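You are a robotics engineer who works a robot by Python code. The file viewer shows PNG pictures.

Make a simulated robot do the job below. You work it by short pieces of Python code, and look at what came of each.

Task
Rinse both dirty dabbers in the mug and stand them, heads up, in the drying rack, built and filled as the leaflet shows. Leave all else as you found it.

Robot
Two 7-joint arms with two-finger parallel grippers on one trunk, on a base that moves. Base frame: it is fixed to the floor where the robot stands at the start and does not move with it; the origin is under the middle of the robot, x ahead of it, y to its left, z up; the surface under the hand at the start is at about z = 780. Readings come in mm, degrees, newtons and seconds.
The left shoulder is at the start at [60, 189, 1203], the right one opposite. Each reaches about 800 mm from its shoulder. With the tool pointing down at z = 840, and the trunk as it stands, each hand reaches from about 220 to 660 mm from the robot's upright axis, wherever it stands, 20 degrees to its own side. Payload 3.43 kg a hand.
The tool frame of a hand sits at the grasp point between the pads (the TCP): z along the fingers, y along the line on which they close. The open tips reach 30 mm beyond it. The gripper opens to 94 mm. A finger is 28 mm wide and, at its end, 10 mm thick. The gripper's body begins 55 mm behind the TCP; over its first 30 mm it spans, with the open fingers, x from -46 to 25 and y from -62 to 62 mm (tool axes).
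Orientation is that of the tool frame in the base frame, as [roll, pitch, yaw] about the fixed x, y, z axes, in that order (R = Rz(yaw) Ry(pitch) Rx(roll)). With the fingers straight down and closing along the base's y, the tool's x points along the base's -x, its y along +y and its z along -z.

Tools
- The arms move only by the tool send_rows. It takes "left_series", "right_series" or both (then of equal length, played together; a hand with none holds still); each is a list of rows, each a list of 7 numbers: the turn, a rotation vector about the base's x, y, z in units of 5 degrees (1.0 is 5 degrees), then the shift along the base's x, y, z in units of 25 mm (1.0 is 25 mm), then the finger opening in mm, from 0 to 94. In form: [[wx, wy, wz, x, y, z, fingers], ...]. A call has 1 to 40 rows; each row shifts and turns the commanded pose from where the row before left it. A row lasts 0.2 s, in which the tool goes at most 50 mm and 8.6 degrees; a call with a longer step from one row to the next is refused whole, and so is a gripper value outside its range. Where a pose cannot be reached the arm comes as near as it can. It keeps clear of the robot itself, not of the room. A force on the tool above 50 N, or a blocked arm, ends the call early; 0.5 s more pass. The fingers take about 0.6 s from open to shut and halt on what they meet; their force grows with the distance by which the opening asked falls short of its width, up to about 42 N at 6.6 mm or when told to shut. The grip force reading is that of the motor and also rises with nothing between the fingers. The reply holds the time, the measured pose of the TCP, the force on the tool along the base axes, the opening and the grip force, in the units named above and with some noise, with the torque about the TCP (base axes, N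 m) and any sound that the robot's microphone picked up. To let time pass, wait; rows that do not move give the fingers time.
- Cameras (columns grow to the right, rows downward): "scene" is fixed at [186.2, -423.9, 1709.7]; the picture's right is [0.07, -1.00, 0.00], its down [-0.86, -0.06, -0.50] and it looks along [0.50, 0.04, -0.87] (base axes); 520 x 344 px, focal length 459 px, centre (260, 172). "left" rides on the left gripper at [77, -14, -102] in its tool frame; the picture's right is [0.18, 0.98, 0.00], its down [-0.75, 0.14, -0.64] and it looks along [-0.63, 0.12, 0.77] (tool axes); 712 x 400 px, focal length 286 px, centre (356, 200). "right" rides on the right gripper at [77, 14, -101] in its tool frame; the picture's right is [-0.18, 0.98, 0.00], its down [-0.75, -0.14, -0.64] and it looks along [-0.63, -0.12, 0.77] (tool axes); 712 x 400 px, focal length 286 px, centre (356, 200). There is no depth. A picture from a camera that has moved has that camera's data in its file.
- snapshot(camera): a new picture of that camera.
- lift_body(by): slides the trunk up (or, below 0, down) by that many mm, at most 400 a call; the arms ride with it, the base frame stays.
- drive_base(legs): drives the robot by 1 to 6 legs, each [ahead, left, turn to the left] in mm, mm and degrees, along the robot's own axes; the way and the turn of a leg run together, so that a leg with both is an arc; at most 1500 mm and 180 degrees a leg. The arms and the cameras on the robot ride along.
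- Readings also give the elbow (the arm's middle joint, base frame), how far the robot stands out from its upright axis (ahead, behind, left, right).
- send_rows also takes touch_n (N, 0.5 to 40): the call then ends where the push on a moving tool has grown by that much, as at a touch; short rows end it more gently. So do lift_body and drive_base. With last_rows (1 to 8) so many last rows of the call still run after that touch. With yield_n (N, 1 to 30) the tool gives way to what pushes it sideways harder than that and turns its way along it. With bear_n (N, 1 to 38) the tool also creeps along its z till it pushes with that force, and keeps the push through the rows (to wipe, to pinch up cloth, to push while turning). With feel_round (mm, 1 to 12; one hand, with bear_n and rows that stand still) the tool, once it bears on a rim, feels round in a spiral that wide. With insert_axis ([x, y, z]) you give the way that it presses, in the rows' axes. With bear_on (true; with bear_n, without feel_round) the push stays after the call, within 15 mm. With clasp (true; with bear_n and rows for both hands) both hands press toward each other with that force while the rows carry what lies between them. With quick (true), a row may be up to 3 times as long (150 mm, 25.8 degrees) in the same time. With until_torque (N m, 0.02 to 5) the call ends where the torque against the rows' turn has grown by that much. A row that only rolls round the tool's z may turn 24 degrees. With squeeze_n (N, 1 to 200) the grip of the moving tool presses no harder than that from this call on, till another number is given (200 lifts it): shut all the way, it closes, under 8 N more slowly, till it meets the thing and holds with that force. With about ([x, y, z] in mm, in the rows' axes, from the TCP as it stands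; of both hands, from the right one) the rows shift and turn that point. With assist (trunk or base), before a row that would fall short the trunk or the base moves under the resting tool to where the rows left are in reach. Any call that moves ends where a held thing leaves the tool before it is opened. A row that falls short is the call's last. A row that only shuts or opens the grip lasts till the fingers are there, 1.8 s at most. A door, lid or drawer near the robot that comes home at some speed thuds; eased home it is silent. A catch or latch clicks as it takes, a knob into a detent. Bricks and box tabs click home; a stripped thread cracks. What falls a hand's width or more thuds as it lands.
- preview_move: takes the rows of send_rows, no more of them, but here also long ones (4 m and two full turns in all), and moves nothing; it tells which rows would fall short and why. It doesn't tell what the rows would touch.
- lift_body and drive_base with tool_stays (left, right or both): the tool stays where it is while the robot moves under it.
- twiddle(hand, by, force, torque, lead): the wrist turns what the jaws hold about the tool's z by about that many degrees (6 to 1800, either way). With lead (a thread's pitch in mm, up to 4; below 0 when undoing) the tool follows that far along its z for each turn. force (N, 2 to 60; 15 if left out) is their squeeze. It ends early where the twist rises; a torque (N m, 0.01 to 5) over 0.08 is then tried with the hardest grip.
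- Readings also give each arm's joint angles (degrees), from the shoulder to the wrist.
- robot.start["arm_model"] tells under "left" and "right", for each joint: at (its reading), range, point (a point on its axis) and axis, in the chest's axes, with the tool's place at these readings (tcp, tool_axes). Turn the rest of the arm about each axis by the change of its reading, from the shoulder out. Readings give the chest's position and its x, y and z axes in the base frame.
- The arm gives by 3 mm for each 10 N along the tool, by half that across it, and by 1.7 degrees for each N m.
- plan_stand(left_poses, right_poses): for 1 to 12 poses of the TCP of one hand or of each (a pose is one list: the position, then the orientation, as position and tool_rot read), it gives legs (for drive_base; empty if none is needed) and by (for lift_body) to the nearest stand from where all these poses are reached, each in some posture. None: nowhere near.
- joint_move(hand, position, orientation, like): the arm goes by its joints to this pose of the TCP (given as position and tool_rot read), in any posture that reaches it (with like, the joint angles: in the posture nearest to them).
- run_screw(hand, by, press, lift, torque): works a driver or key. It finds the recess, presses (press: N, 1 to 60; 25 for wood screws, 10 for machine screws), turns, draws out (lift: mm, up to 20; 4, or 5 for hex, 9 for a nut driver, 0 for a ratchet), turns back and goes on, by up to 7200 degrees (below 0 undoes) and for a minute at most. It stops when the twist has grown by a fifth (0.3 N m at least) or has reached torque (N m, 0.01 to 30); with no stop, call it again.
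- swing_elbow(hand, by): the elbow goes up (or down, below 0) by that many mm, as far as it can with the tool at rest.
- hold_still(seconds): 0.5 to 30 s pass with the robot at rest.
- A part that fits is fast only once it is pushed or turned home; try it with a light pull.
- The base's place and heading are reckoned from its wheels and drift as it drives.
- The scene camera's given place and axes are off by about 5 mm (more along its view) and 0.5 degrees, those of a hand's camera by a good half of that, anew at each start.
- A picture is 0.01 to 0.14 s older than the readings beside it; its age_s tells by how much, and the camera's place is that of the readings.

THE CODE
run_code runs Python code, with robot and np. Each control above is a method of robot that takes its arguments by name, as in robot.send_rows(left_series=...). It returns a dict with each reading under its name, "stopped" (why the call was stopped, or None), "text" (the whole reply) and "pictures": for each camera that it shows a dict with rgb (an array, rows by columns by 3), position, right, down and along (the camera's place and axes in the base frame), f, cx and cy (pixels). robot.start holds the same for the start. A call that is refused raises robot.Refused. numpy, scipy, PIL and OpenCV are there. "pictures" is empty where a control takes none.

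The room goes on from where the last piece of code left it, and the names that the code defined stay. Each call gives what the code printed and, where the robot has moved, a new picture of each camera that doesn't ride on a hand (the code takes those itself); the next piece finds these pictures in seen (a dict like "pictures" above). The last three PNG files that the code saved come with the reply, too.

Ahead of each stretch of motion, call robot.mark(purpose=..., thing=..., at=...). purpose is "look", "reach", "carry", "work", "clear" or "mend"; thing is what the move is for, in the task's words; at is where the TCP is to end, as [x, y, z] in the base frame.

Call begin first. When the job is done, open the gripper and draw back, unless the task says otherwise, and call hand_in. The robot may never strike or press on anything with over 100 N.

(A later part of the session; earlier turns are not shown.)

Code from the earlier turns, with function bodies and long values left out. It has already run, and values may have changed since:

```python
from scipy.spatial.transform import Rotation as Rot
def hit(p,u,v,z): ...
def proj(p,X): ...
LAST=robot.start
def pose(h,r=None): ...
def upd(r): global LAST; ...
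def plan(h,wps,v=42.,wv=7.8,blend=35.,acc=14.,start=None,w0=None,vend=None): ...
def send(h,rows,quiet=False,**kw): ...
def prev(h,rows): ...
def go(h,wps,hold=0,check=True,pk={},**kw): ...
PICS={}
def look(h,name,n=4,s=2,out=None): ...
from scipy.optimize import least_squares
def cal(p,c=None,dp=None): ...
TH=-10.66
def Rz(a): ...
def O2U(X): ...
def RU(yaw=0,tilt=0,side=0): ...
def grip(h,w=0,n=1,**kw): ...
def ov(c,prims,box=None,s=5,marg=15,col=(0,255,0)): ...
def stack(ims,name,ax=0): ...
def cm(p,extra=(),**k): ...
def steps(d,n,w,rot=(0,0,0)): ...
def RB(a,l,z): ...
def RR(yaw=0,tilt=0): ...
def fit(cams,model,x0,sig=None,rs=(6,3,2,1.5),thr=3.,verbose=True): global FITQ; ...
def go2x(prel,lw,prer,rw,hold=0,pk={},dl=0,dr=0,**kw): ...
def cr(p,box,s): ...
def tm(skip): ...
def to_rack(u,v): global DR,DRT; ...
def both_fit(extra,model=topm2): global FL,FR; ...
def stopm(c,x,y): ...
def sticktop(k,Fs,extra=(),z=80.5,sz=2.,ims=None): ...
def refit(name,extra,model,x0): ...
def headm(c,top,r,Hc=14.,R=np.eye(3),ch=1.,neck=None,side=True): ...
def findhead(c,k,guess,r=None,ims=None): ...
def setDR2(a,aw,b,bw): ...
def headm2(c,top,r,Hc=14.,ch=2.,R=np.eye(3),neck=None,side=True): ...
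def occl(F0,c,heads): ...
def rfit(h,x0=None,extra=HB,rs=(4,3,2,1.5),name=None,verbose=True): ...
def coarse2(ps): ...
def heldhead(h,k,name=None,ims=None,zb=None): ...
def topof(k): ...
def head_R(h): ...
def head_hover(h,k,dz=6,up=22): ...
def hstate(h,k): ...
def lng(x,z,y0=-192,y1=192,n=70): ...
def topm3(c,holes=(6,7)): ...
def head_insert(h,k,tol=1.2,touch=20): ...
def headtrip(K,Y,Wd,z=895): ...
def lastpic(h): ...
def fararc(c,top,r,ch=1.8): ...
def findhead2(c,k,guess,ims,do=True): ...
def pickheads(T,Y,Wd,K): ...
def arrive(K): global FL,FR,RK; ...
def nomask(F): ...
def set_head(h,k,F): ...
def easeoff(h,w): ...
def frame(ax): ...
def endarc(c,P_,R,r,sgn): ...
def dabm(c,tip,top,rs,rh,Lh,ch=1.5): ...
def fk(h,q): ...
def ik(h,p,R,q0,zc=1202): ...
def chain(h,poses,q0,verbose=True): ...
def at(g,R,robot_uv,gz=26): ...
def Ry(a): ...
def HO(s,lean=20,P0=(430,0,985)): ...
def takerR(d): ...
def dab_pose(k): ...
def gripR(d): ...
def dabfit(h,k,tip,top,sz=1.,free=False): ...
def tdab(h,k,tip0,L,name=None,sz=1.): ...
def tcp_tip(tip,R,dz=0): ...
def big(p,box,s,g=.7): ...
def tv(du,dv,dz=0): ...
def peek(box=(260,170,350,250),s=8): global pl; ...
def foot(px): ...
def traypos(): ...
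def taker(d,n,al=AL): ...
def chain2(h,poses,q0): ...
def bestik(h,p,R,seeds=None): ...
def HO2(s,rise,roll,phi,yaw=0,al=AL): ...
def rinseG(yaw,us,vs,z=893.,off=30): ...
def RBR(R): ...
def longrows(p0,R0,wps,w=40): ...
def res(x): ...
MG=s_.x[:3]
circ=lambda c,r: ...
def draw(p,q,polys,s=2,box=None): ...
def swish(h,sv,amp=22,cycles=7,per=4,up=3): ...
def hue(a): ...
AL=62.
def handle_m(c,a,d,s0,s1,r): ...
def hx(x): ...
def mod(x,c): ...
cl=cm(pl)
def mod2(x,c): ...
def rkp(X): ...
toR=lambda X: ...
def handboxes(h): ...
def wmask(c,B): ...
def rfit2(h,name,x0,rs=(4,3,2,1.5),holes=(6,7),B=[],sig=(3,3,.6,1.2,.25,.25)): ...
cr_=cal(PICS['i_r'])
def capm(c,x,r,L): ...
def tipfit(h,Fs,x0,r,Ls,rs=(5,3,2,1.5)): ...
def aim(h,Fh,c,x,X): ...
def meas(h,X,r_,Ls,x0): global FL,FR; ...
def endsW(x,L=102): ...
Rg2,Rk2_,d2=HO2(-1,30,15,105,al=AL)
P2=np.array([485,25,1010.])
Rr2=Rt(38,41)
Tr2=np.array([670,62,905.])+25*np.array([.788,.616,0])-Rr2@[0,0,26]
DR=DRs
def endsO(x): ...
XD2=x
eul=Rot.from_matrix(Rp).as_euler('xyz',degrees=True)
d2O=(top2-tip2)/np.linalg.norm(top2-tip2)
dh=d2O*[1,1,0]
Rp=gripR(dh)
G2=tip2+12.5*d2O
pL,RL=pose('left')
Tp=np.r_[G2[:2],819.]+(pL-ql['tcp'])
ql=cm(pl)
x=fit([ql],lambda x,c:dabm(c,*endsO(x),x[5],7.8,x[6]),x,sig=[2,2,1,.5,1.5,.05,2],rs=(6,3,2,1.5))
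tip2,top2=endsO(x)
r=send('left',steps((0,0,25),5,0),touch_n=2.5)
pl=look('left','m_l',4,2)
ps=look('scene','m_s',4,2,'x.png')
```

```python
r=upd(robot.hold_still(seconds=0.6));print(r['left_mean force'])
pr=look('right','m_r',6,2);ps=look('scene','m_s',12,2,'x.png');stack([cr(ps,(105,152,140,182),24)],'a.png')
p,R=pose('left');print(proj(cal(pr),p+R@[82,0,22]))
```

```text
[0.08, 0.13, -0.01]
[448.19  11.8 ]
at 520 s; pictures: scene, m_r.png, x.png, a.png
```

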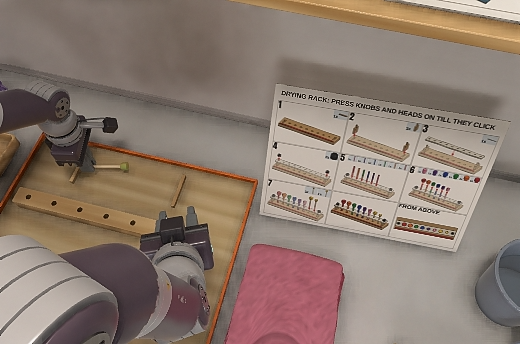

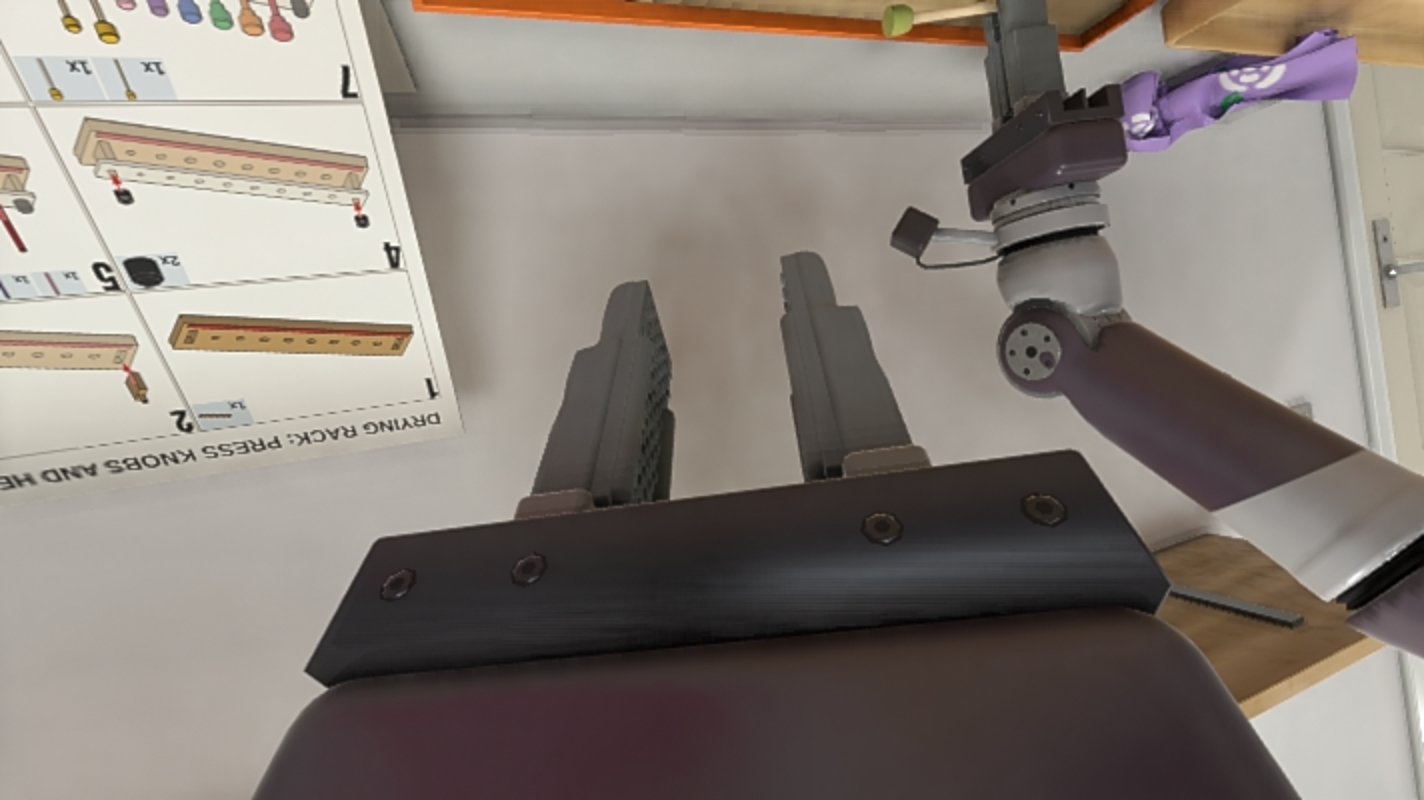

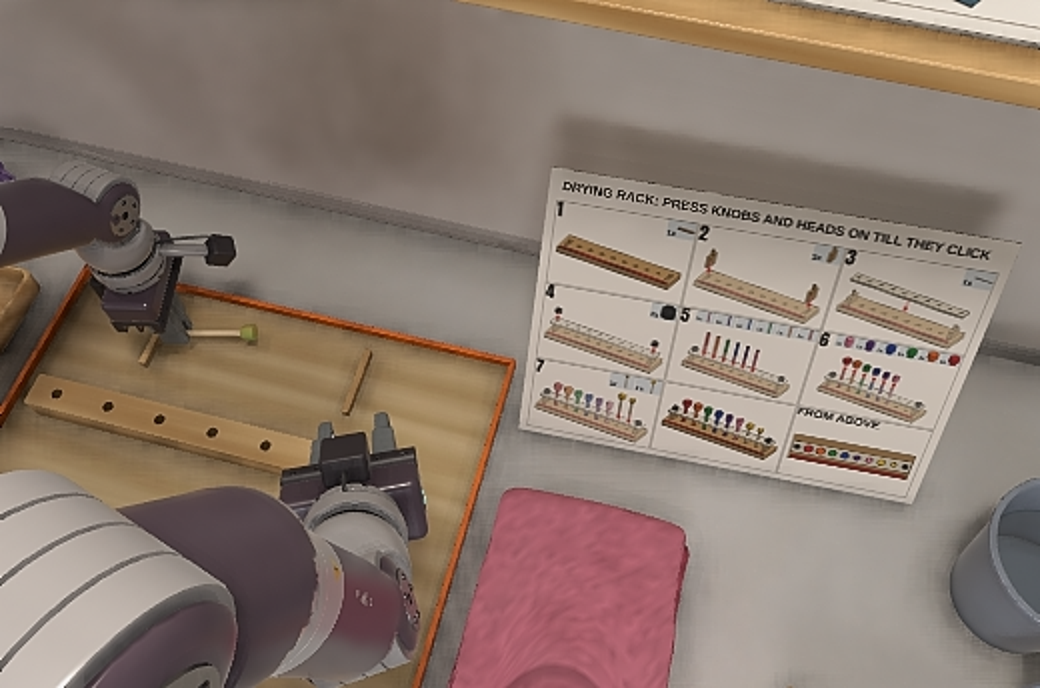

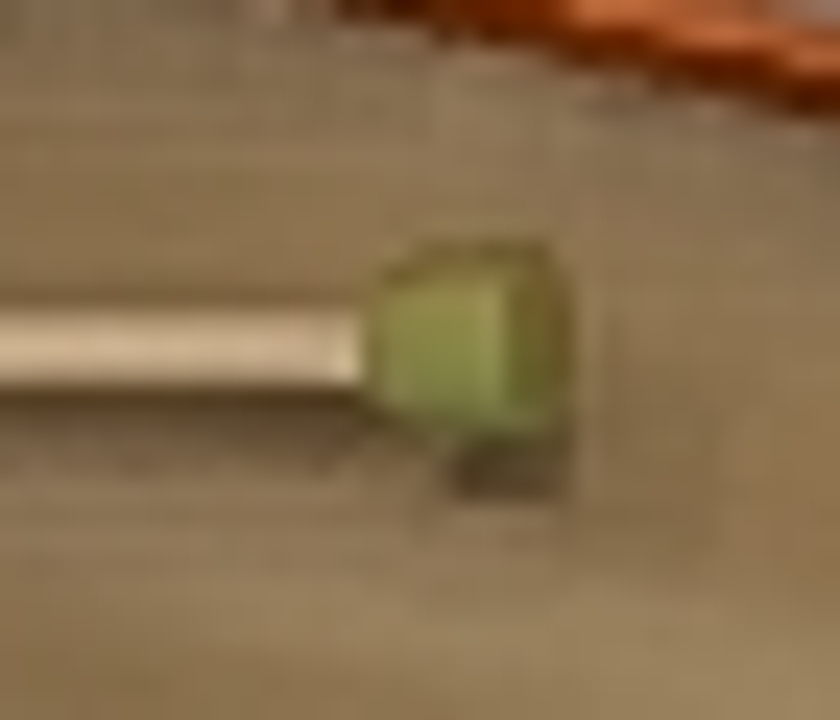

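```python
pL,RL=pose('left')
lw=[(pL+tv(-15,0,55),RL,0),(RB(545,110,990),RR(72,22),0),(RB(520,100,1040),RR(38,41),0)]
exL=[(RB(*Tr2)+[0,0,120],RBR(Rr2)),(RB(*Tr2),RBR(Rr2)),(RB(*Tr2)+[0,0,120],RBR(Rr2)),(RB(*(P2-Rg2@[0,0,26])),RBR(Rg2))]
rows=plan('left',lw);t=prev('left',rows+longrows(lw[-1][0],lw[-1][1],exL,0));print(t)
assert 'every row' in t
robot.mark(purpose='carry',thing='small dabber to the mug',at=list(lw[-1][0]+tv(-125,-860)))
r=go('left',lw);print(LAST['left_joint angles'],LAST['chest position'])
r=to_rack(-55,-865)
pr=look('right','m_r',6,2);pl=look('left','m_l',4,2)
```

```text
every row is in reach
left t 523.6 stop  [609.3, -77.3, 1039.5] F [-0.4, 0.0, -0.8] w 5.1 g 41.7 heard: None
[-26.2, 42.6, 0.3, 110.2, -81.5, 36.7, 137.0] [84.4, -47.4, 1211.7]
drive None t 528.5 [ -68.65 -862.01    0.  ] 0.30306232882309025 {'stops so far': '2, the hardest at 64 N'} w 5.1 33.3
at 529 s; pictures: scene, m_r.png, m_l.png
```

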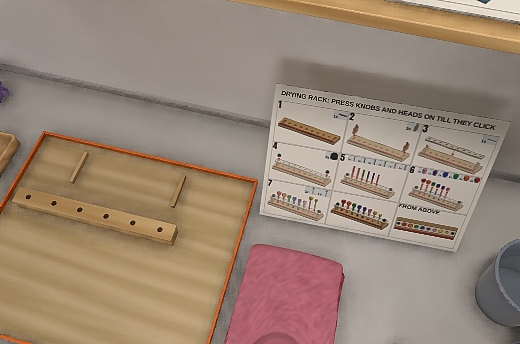

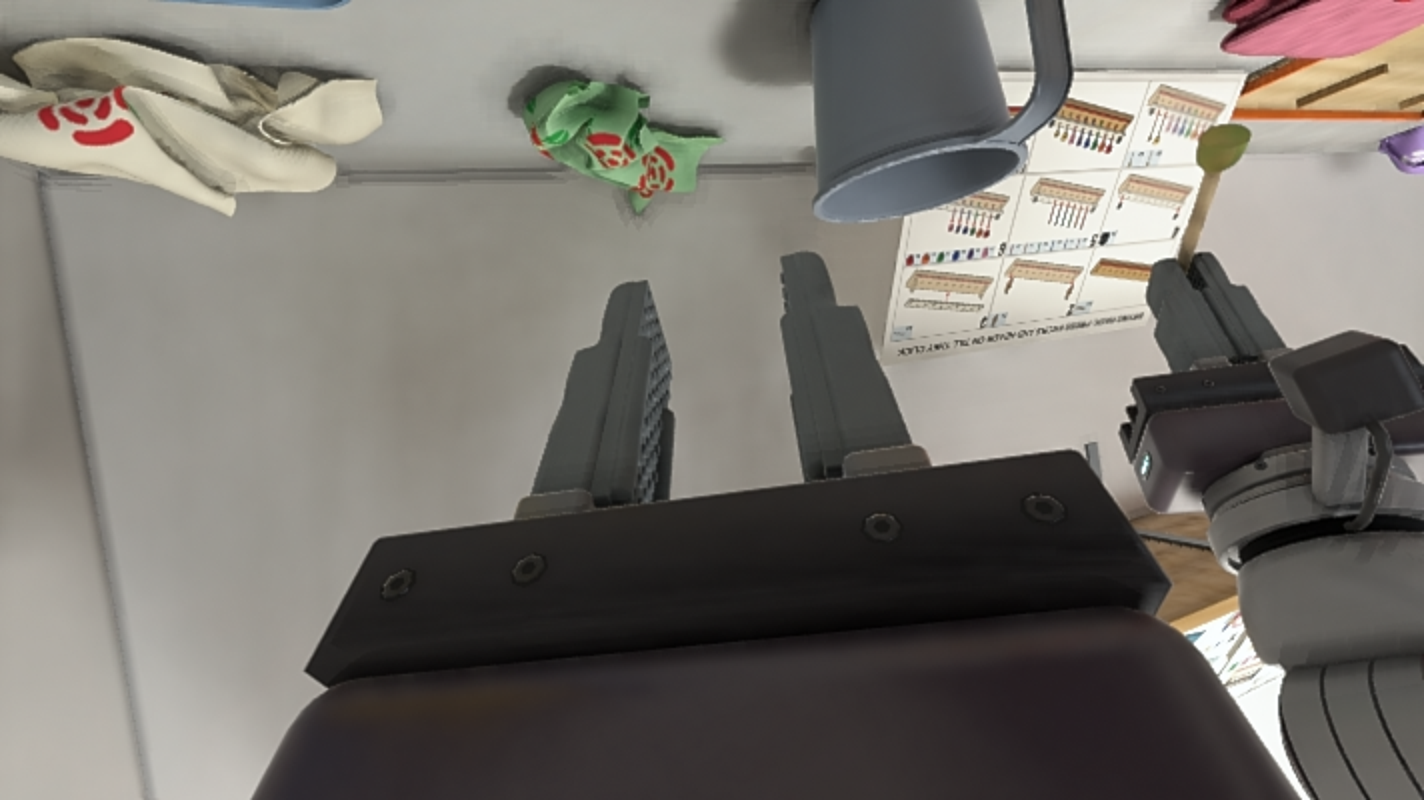

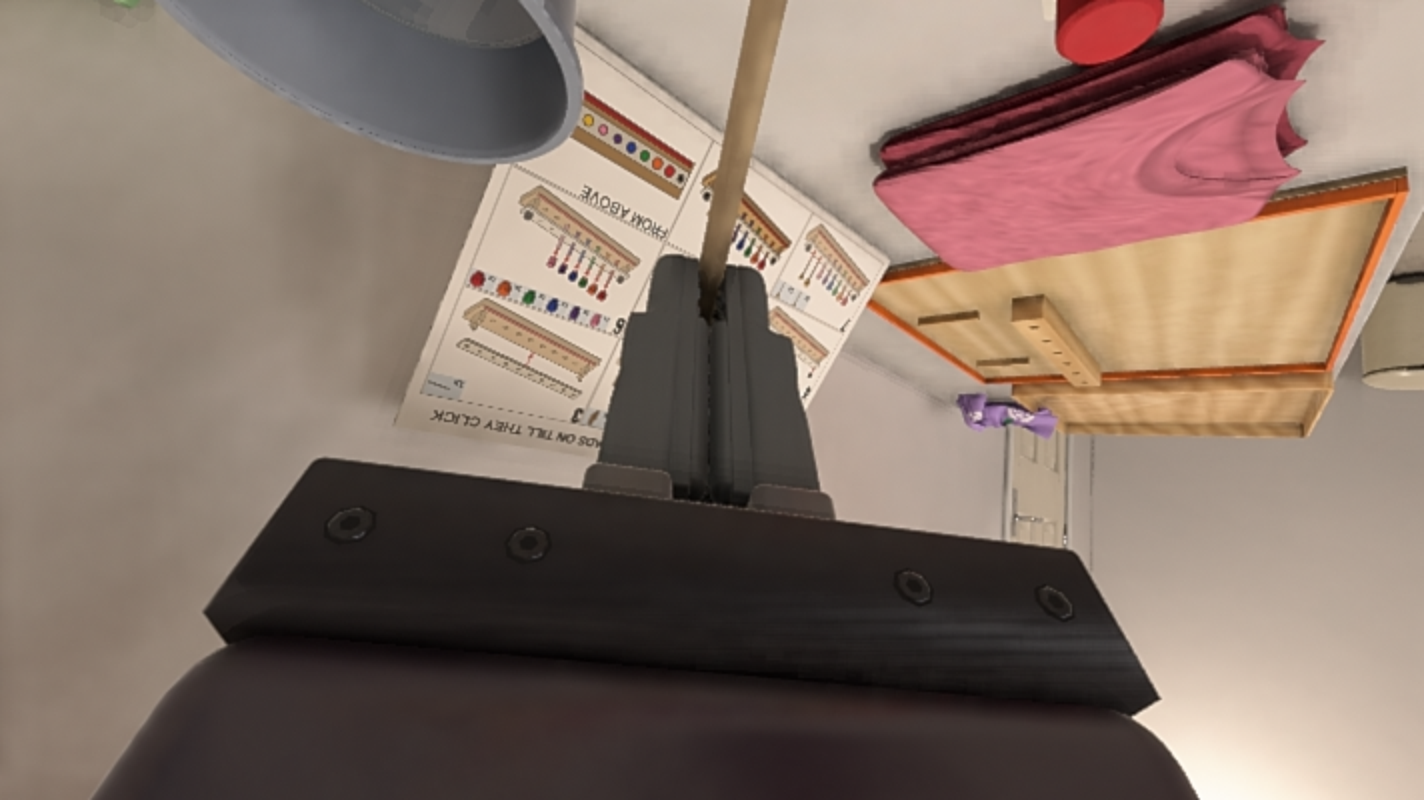

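```python
PICS['d2_dirty']=pr
ql=cal(pl);qr=cal(pr)
ptsR=np.array([(812,208),(840,221),(880,219),(940,204),(1000,180),(1026,157)])/2
ptsL=np.array([(163,0),(220,57),(300,104),(400,148),(480,163),(545,153),(578,120),(583,80),(570,35)])/2
def resm(x):
    o=[]
    for q,pts in((ql,ptsL),(qr,ptsR)):
        for p_ in pts: o.append(np.linalg.norm(hit(q,*p_,x[2])[:2]-x[:2])-x[3])
    return np.r_[o,(x[2]-917.3)/1.5,(x[3]-76)/1]
s_=least_squares(resm,np.r_[MG,76]);print(s_.x,np.round(s_.fun,1),O2U(s_.x[:3]));MG2=s_.x[:3]
stack([ov(ql,[circ(MG2,s_.x[3],80)],box=(60,0,320,100),s=4),ov(qr,[circ(MG2,s_.x[3],80)],box=(380,40,640,130),s=4)],'a.png')
p,R=pose('left')
print(proj(qr,np.array([p+R@[xx,0,26.0-0.047*xx] for xx in(14,72,82,90)]))*2)
stack([cr(pr,(585,50,640,100),14)],'b.png')
```

```text
[ 382.52 -960.4   918.72   74.26] [-3.3  0.6 -1.9  0.1 -0.  -0.7 -0.7  0.4  2.1  0.7  0.9  3.6 -1.  -0.7 -1.8  0.9 -1.7] [ 590.79 -812.83  918.72]
[[1182.12  258.94]
 [1212.91  166.62]
 [1219.27  147.56]
 [1224.63  131.5 ]]
at 529 s; pictures: a.png, b.png
```

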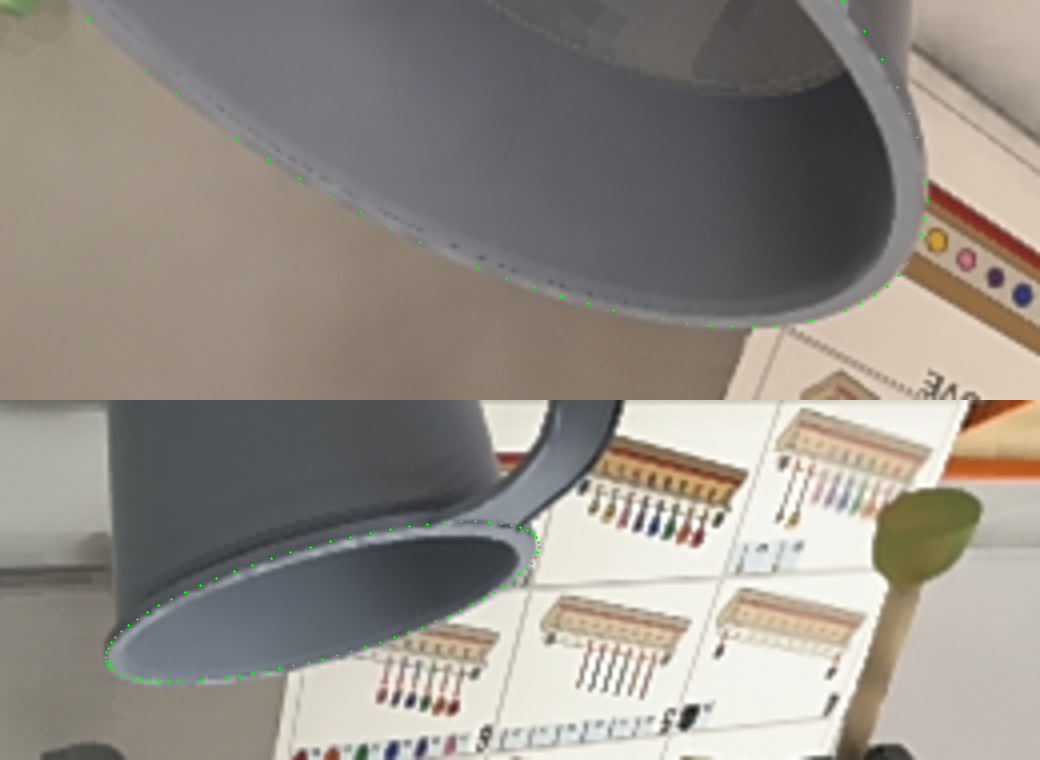

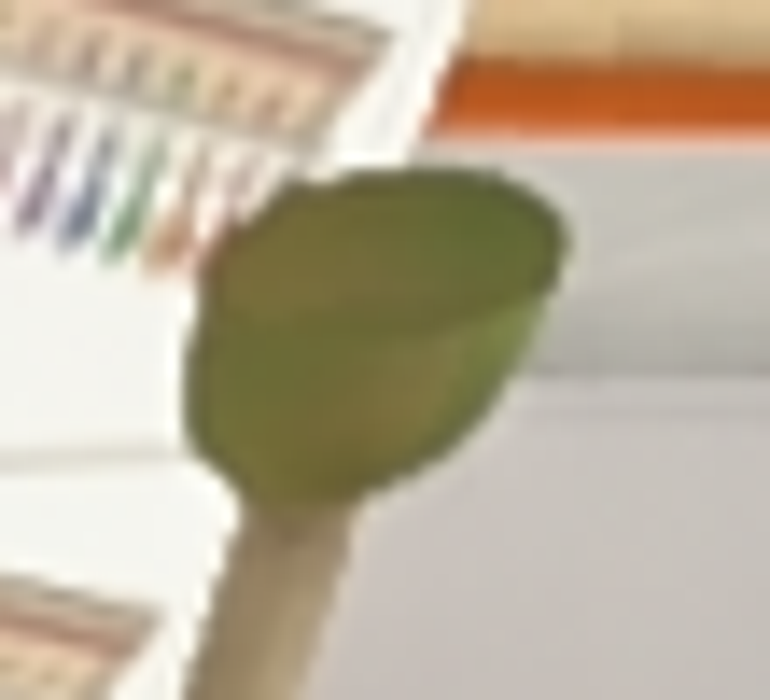

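```python
Rr=RU(38,41);hv=Rz(38+TH+DR[2])@np.array([1.,0,0]);sv=np.cross([0,0,1.],hv)
Tr=np.r_[MG2[:2],908]+14*hv
robot.mark(purpose='work',thing='rinse the small dabber in the mug',at=list(Tr))
r=go('left',[(np.r_[Tr[:2],1032],Rr,0),(Tr+[0,0,30],Rr,0)],pk=dict(v=35,blend=25))
r=send('left',steps(Tr-pose('left')[0],4,0),touch_n=4)
pr=look('right','m_r',2,2);pl=look('left','m_l',2,2)
print(LAST['left_joint angles'])
```

```text
left t 530.8 stop  [395.2, -954.5, 938.1] F [-1.0, -0.4, 0.9] w 5.1 g 42.0 heard: None
left t 532.5 stop  [397.3, -954.1, 907.1] F [0.9, -0.8, -0.1] w 5.1 g 42.3 heard: None
[-23.0, 85.9, -7.6, 52.6, -57.7, 42.6, 102.9]
at 532 s; pictures: scene, m_r.png, m_l.png
```

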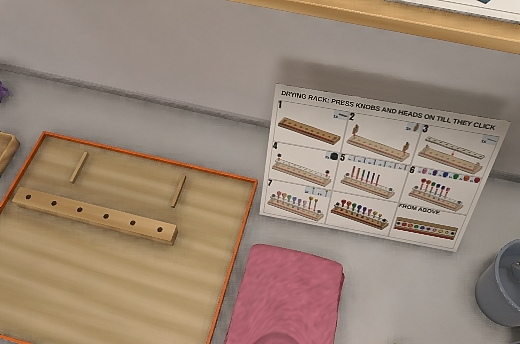

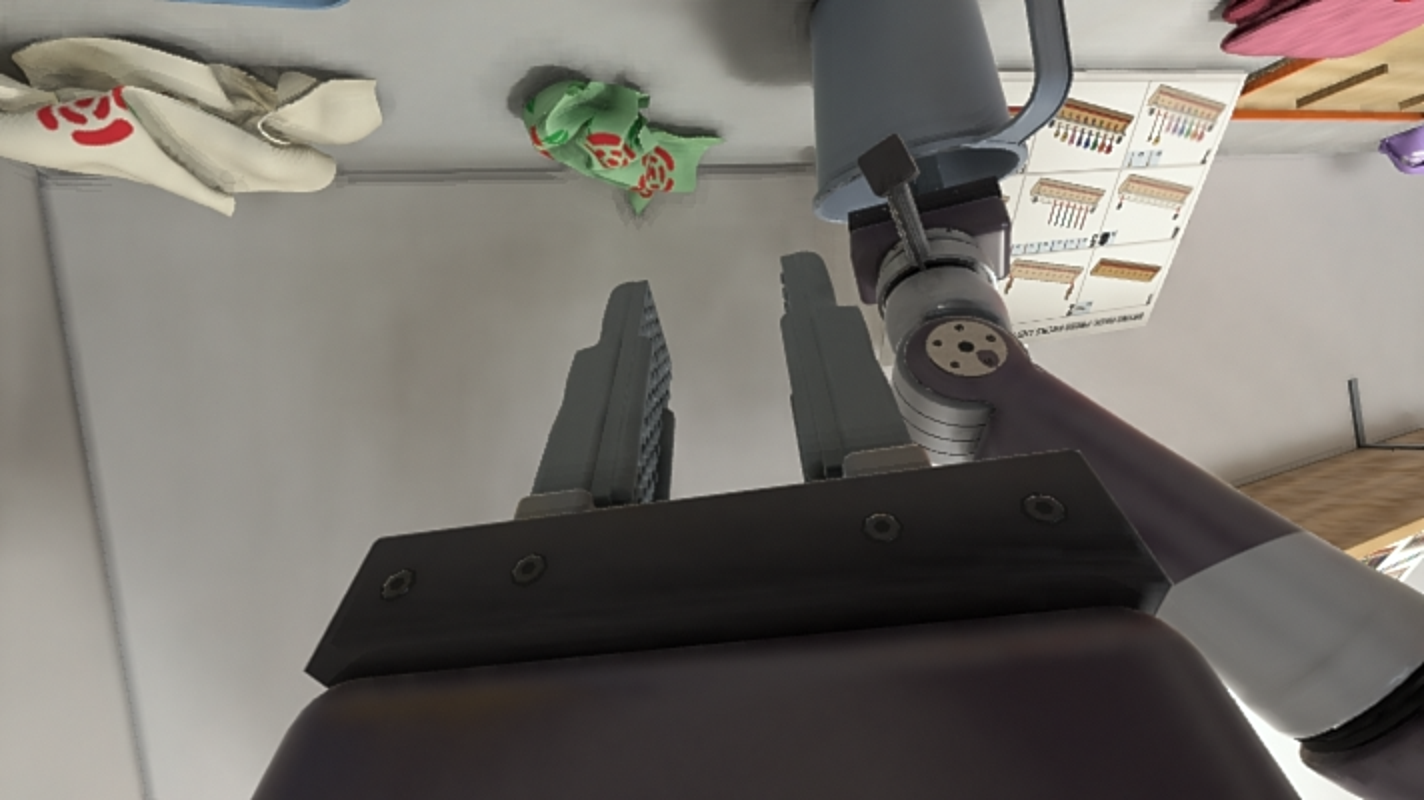

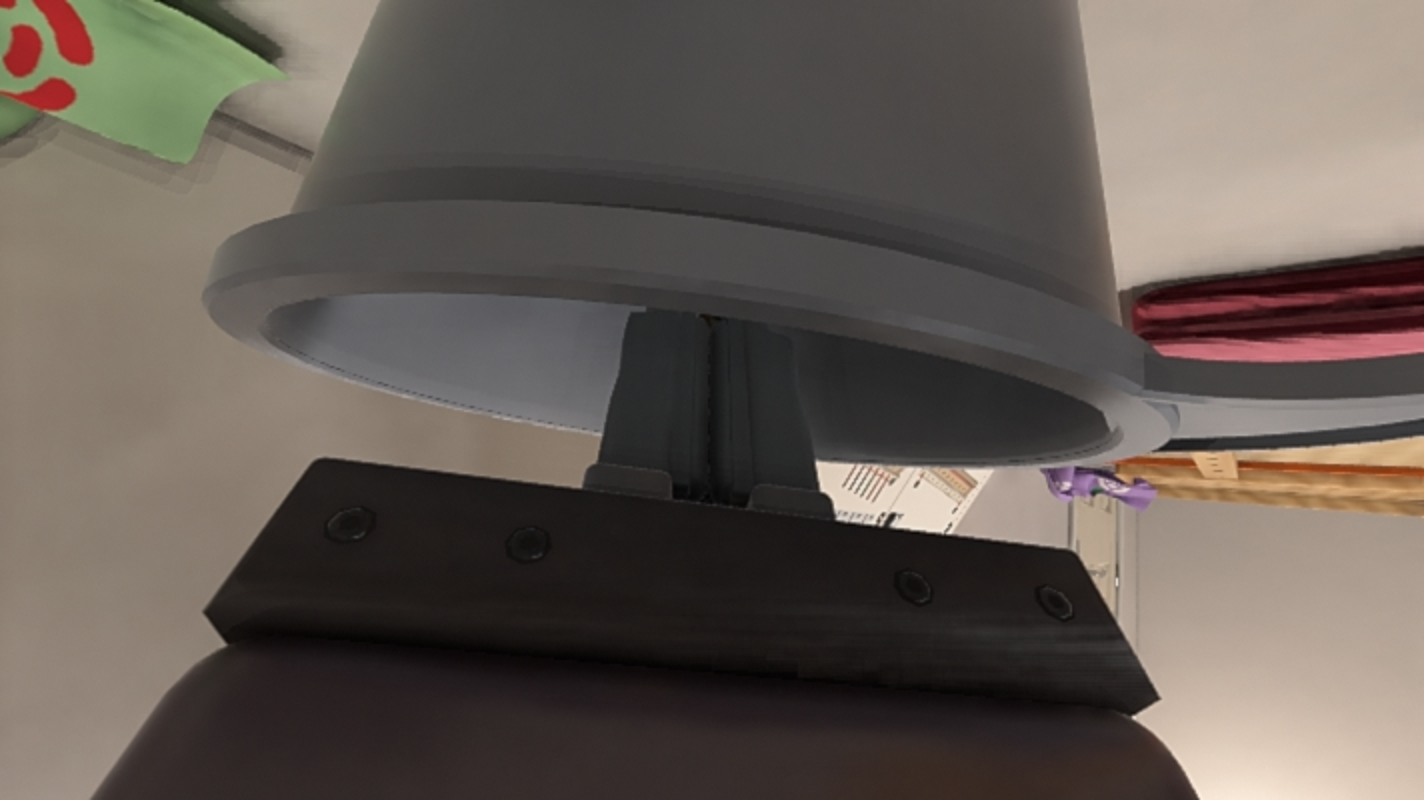

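```python
rows=swish('left',sv,23,8,5);t=prev('left',rows);print(t);assert 'every row' in t
r=send('left',rows)
if not r['stopped']:
    p,R=pose('left')
    r=send('left',swish('left',sv,23,2,5)+plan('left',[(p+[0,0,118],R,0)],v=22,acc=11))
    r=upd(robot.hold_still(seconds=2))
pl=look('left','m_l',2,2);pr=look('right','m_r',10,2)
p,R=pose('left');c=proj(cal(pr),p+R@[82,0,22]).astype(int);print(c)
A=pr['rgb'][c[1]-9:c[1]+10,c[0]-10:c[0]+11];print(np.round(hue(A)*100*((A[...,0].astype(int)-A[...,2])>60)).astype(int))
stack([cr(pr,(c[0]-25,c[1]-20,c[0]+25,c[1]+20),18)],'a.png')
```

```text
every row is in reach
left t 541.0 stop  [394.7, -953.9, 909.6] F [-0.2, -0.6, 0.2] w 5.1 g 41.5 heard: None
left t 544.8 stop  [394.0, -953.8, 1025.7] F [-0.6, -0.1, -1.0] w 5.1 g 41.9 heard: None
[462 113]
[[ 0  0  0  0  0  0  0  0  0  0  0  0  0  0  0  0  0  0  0  0  0]
 [ 0  0  0  0  0  0  0  0  0  0  0  0  0  0  0  0  0  0  0  0  0]
 [ 0  0  0  0  0  0  0  0  0  0  0  0  0  0  0  0  0  0  0  0  0]
 [ 0  0  0  0  0  0  0  0  0  0  0  0  0  0  0  0  0  0  0  0  0]
 [ 0  0  0  0  0  0  0  0  0  0  0  0  0  0  0  0  0  0  0  0  0]
 [ 0  0  0  0  0  0  0  0 33 32 32 32 31 32  0  0  0  0  0  0  0]
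 [ 0  0  0  0  0  0 34 33 31 31 31 31 31 31 32  0  0  0  0  0  0]
 [ 0  0  0  0  0 33 33 33 32 31 32 31 32 31 31 33  0  0  0  0  0]
 [ 0  0  0  0  0 33 33 31 33 31 31 32 31 31 32 33  0  0  0  0  0]
 [ 0  0  0  0  0 34 33 32 32 32 32 31 32 31 32 32  0  0  0  0  0]
 [ 0  0  0  0  0 33 33 32 32 32 32 32 32 31 32 32  0  0  0  0  0]
 [ 0  0  0  0  0 34 33 32 32 33 32 31 32 32 33 33  0  0  0  0  0]
 [ 0  0  0  0  0 32 33 32 32 32 32 32 32 32 33 33  0  0  0  0  0]
 [ 0  0  0  0  0  0 33 32 32 32 32 31 32 32 33  0  0  0  0  0  0]
 [ 0  0  0  0  0  0 32 33 33 33 32 32 32 32  0  0  0  0  0  0  0]
 [ 0  0  0  0  0  0  0 33 33 33 32 31 32  0  0  0  0  0  0  0  0]
 [ 0  0  0  0  0  0  0  0  0 35 33 33  0  0  0  0  0  0  0  0  0]
 [ 0  0  0  0  0  0  0  0  0  0  0  0  0  0  0  0  0  0  0  0  0]
 [ 0  0  0  0  0  0  0  0  0  0  0  0  0  0  0  0  0  0  0  0  0]]
at 547 s; pictures: scene, m_l.png, m_r.png, a.png
```

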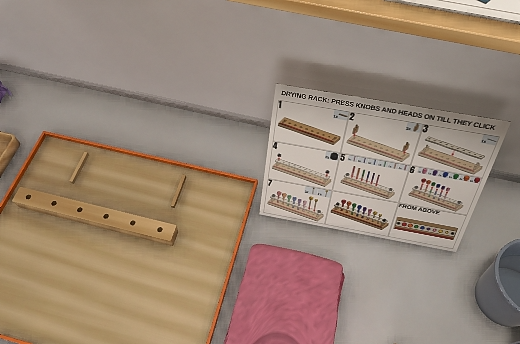

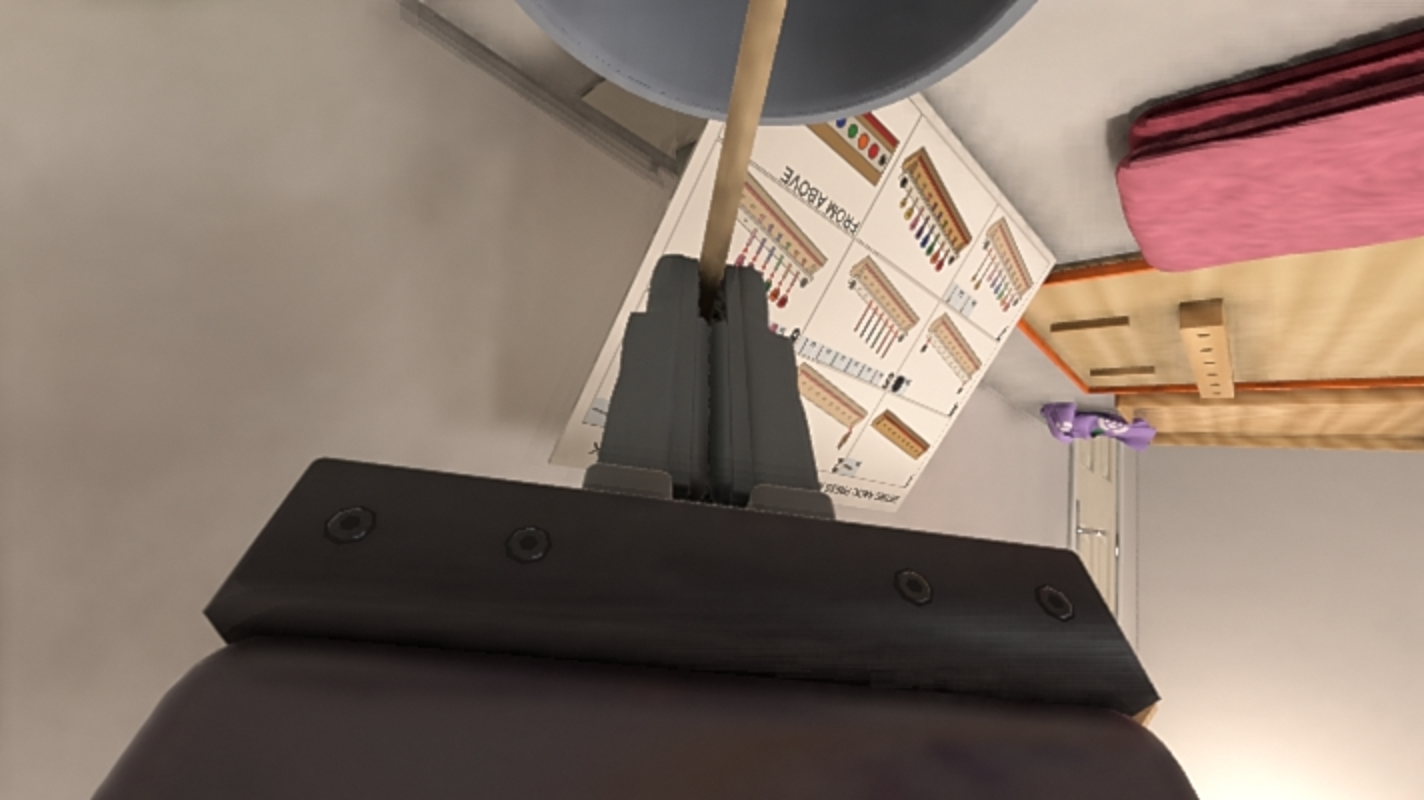

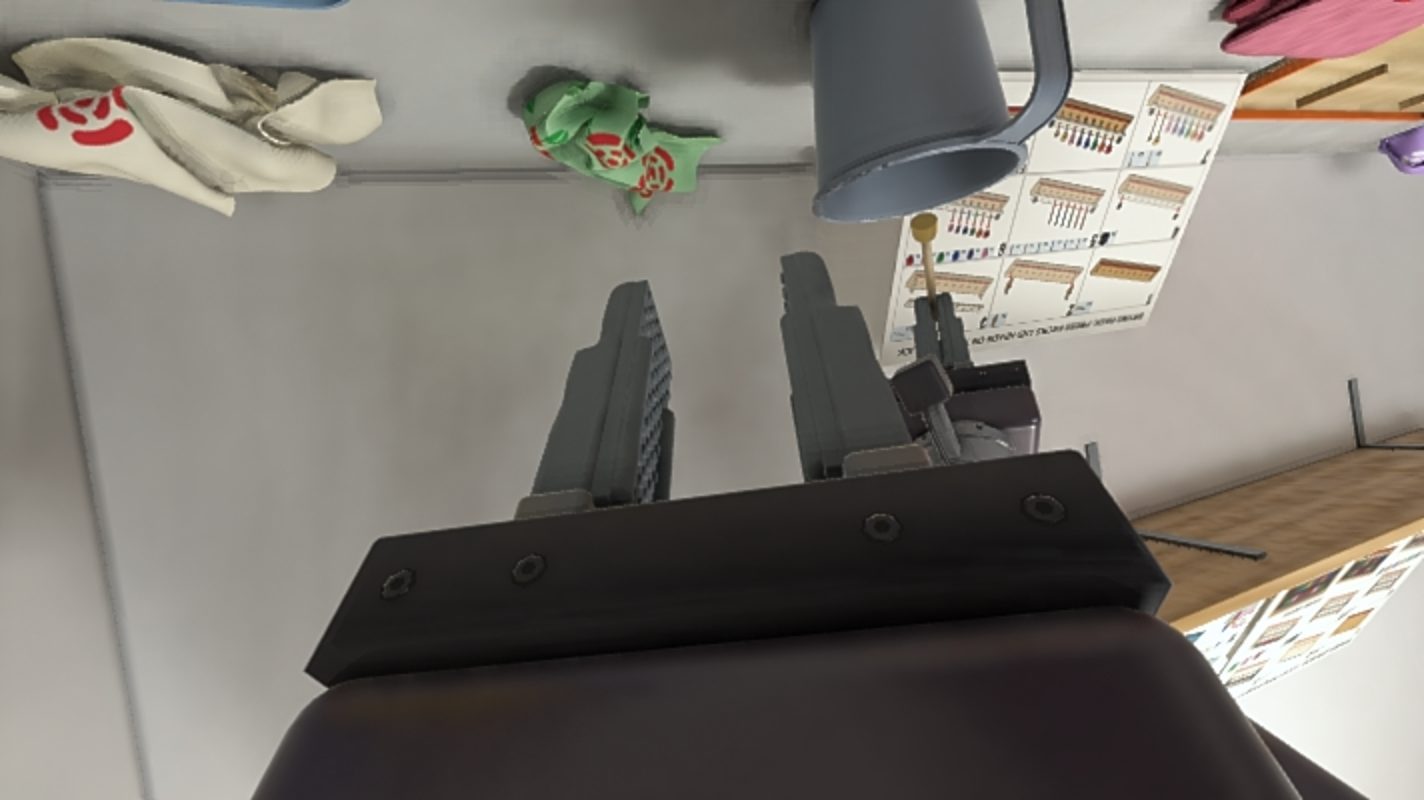

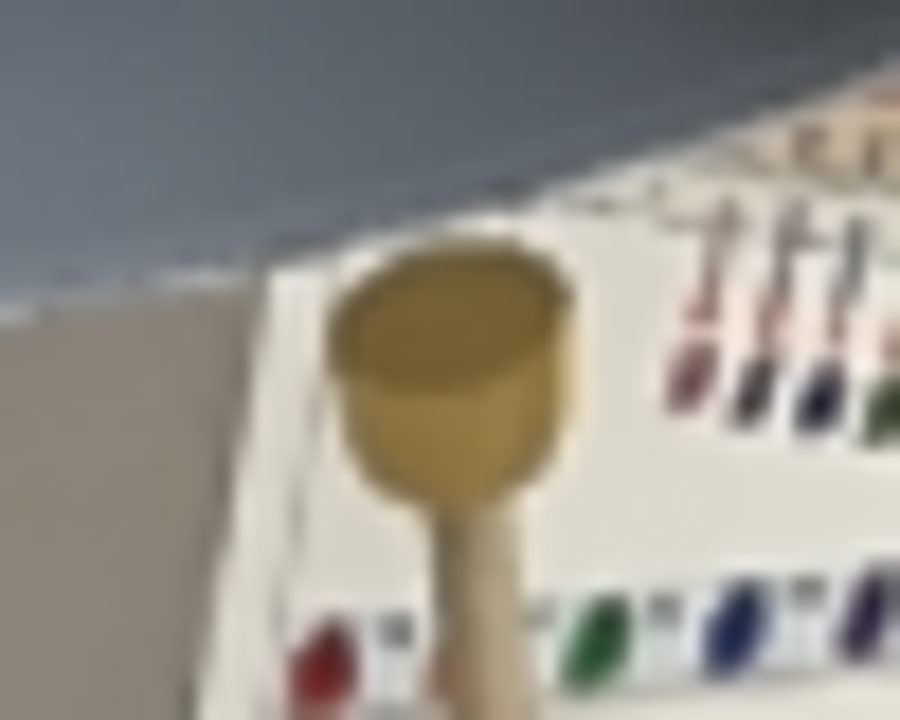

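```python
RgO,RkO,dO,PO=RBR(Rg2),RBR(Rk2_),RBR(d2),RB(*P2)
RgO=RgO@Rot.from_euler('y',-2.7,degrees=True).as_matrix();print(RgO@[1,0,-0.047],dO)
robot.mark(purpose='carry',thing='small dabber (hand it to the right hand)',at=list(PO-RgO@[0,0,26]))
r=go2x([],[(PO-RgO@[0,0,26],RgO,0)],[],[(PO+49*dO-RkO@[0,0,66],RkO,32)],dr=5,hold=2,pk=dict(v=36,wv=7))
print(LAST['left_joint angles'],LAST['right_joint angles'])
pl=look('left','h_l',4,2);pr=look('right','h_r',4,2)
```

```text
[-0.34 -0.81  0.48] [-0.34 -0.81  0.48]
left t 550.6 stop  [206.1, -924.9, 1033.0] F [0.13, -0.24, 0.5] w 5.3 g 41.7 heard: None
right t 550.6 stop  [126.3, -978.4, 1047.4] F [0.26, 0.16, -0.36] w 32.2 g 0.0 heard: None
[-8.9, 28.4, 17.8, 104.8, 69.6, 26.1, 31.8] [-29.7, 4.9, 73.7, 106.1, 12.0, -83.1, 64.0]
at 551 s; pictures: scene, h_l.png, h_r.png
```

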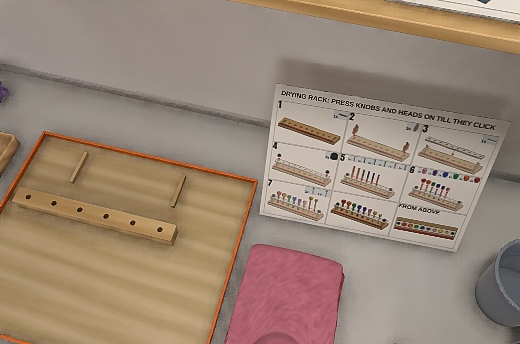

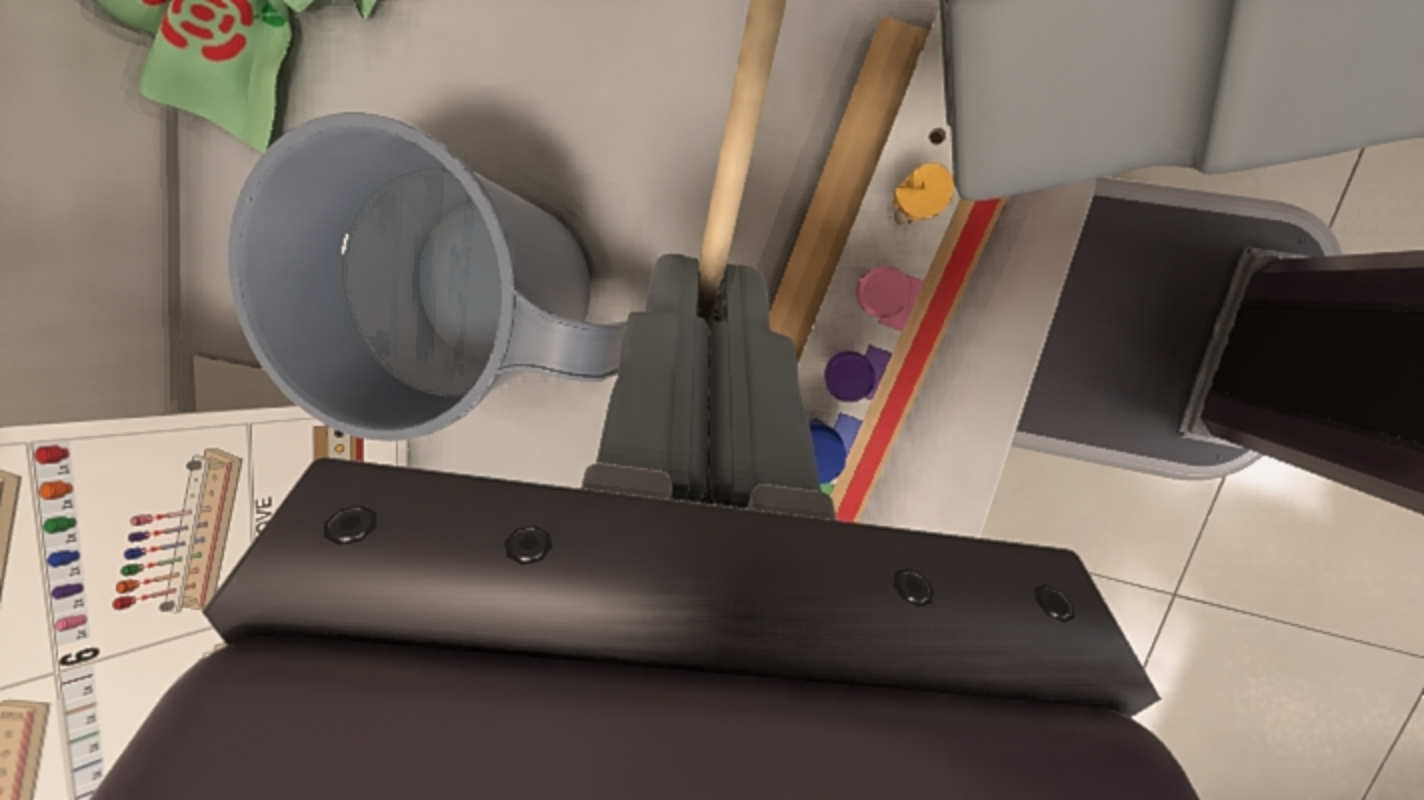

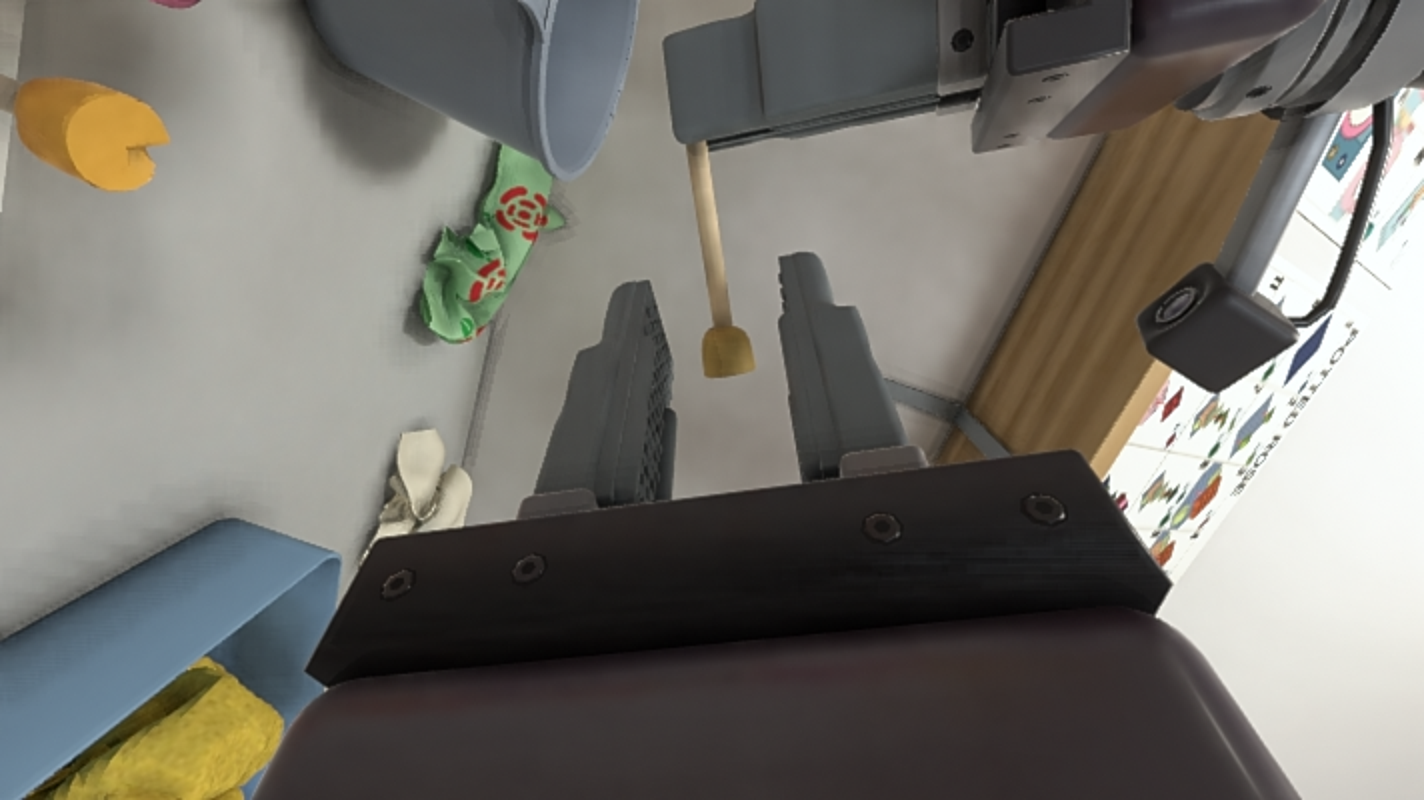

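```python
def hfit(x0,s_l=(28,62),s_r=(30,78),sig=[3,3,2,2,.2],rs=(4,3,2,1.5)):
    global cl,cr_,hx2
    cl=cm(PICS['h_l']);cr_=cm(PICS['h_r']);t0=cl['tcp']+cl['R']@[-10,0,26.5];R_=cl['R']
    def hx2(x):
        v=np.array([1,x[2]/57.3,x[3]/57.3]);return t0+R_@np.array([0,x[0],x[1]]),R_@(v/np.linalg.norm(v))
    m=lambda x,c:handle_m(c,*hx2(x),*(s_l if c is cl else s_r),x[4])
    x=fit([cl,cr_],m,x0,sig=sig,rs=rs,thr=3)
    a,dd=hx2(x)
    for s in(0,24,59,84): print(s,cr_['R'].T@(a+s*dd-cr_['tcp']),proj(cr_,a+s*dd)*2)
    stack([ov(cl,m(x,cl),s=6),ov(cr_,m(x,cr_),s=6,marg=30)],'b.png',1);return x,a,dd
xh,a,dd=hfit(np.array([0,0,0,-2.7,2.9]))
```

```text
fit [ 0.32  1.83 -0.3  -2.45  3.2 ] n 64 med 0.14 inl 0.95
0 [49.71 -2.08 96.76] [683.68  64.68]
24 [28.49 -2.4  85.54] [696.12 146.87]
59 [-2.45 -2.85 69.19] [713.12 259.26]
84 [-24.55  -3.18  57.51] [724.51 334.58]
at 551 s; pictures: b.png
```

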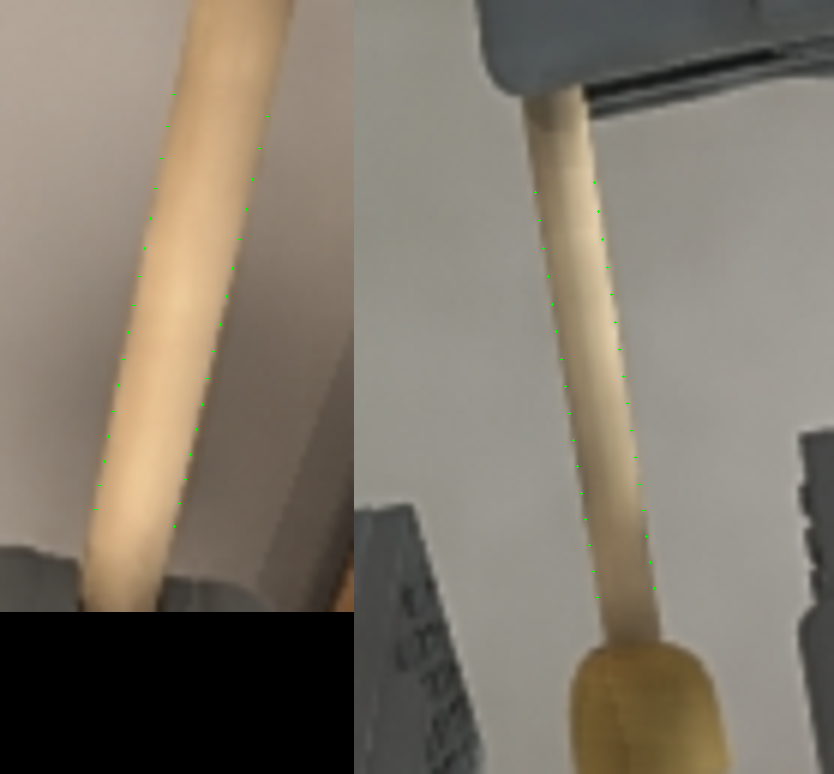

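```python
Rk3=taker(dd,cr_['R'][:,2],AL);SX=57
Tt=a+SX*dd-Rk3@[0,0,26]
dT=Tt-cr_['tcp'];pR,RR_=pose('right');Rcmd=Rk3@cr_['R'].T@RR_
robot.mark(purpose='reach',thing='small dabber (take its handle)',at=list(Tt))
r=go('right',[(pR+dT-Rk3@[0,0,22],Rcmd,24),(pR+dT,Rcmd,18)],hold=2,pk=dict(v=14,acc=8,blend=10))
pl=look('left','h_l',4,2);pr=look('right','h_r',4,2)
xh,a,dd=hfit(xh,s_l=(27,36),s_r=(30,72),sig=[2,3,.5,.7,.1])
```

```text
right t 552.5 stop  [168.2, -978.8, 1037.3] F [0.25, -0.15, -0.4] w 18.0 g 0.0 heard: None
fit [ 0.19  1.18 -0.22 -2.36  3.2 ] n 57 med 0.12 inl 0.98
0 [50.97 -0.02 53.22] [684.48  90.57]
24 [29.81 -0.05 41.91] [700.88 190.97]
59 [-1.06 -0.08 25.41] [723.02 326.5 ]
84 [-23.11  -0.11  13.62] [737.67 416.23]
at 553 s; pictures: scene, h_l.png, h_r.png, b.png
```

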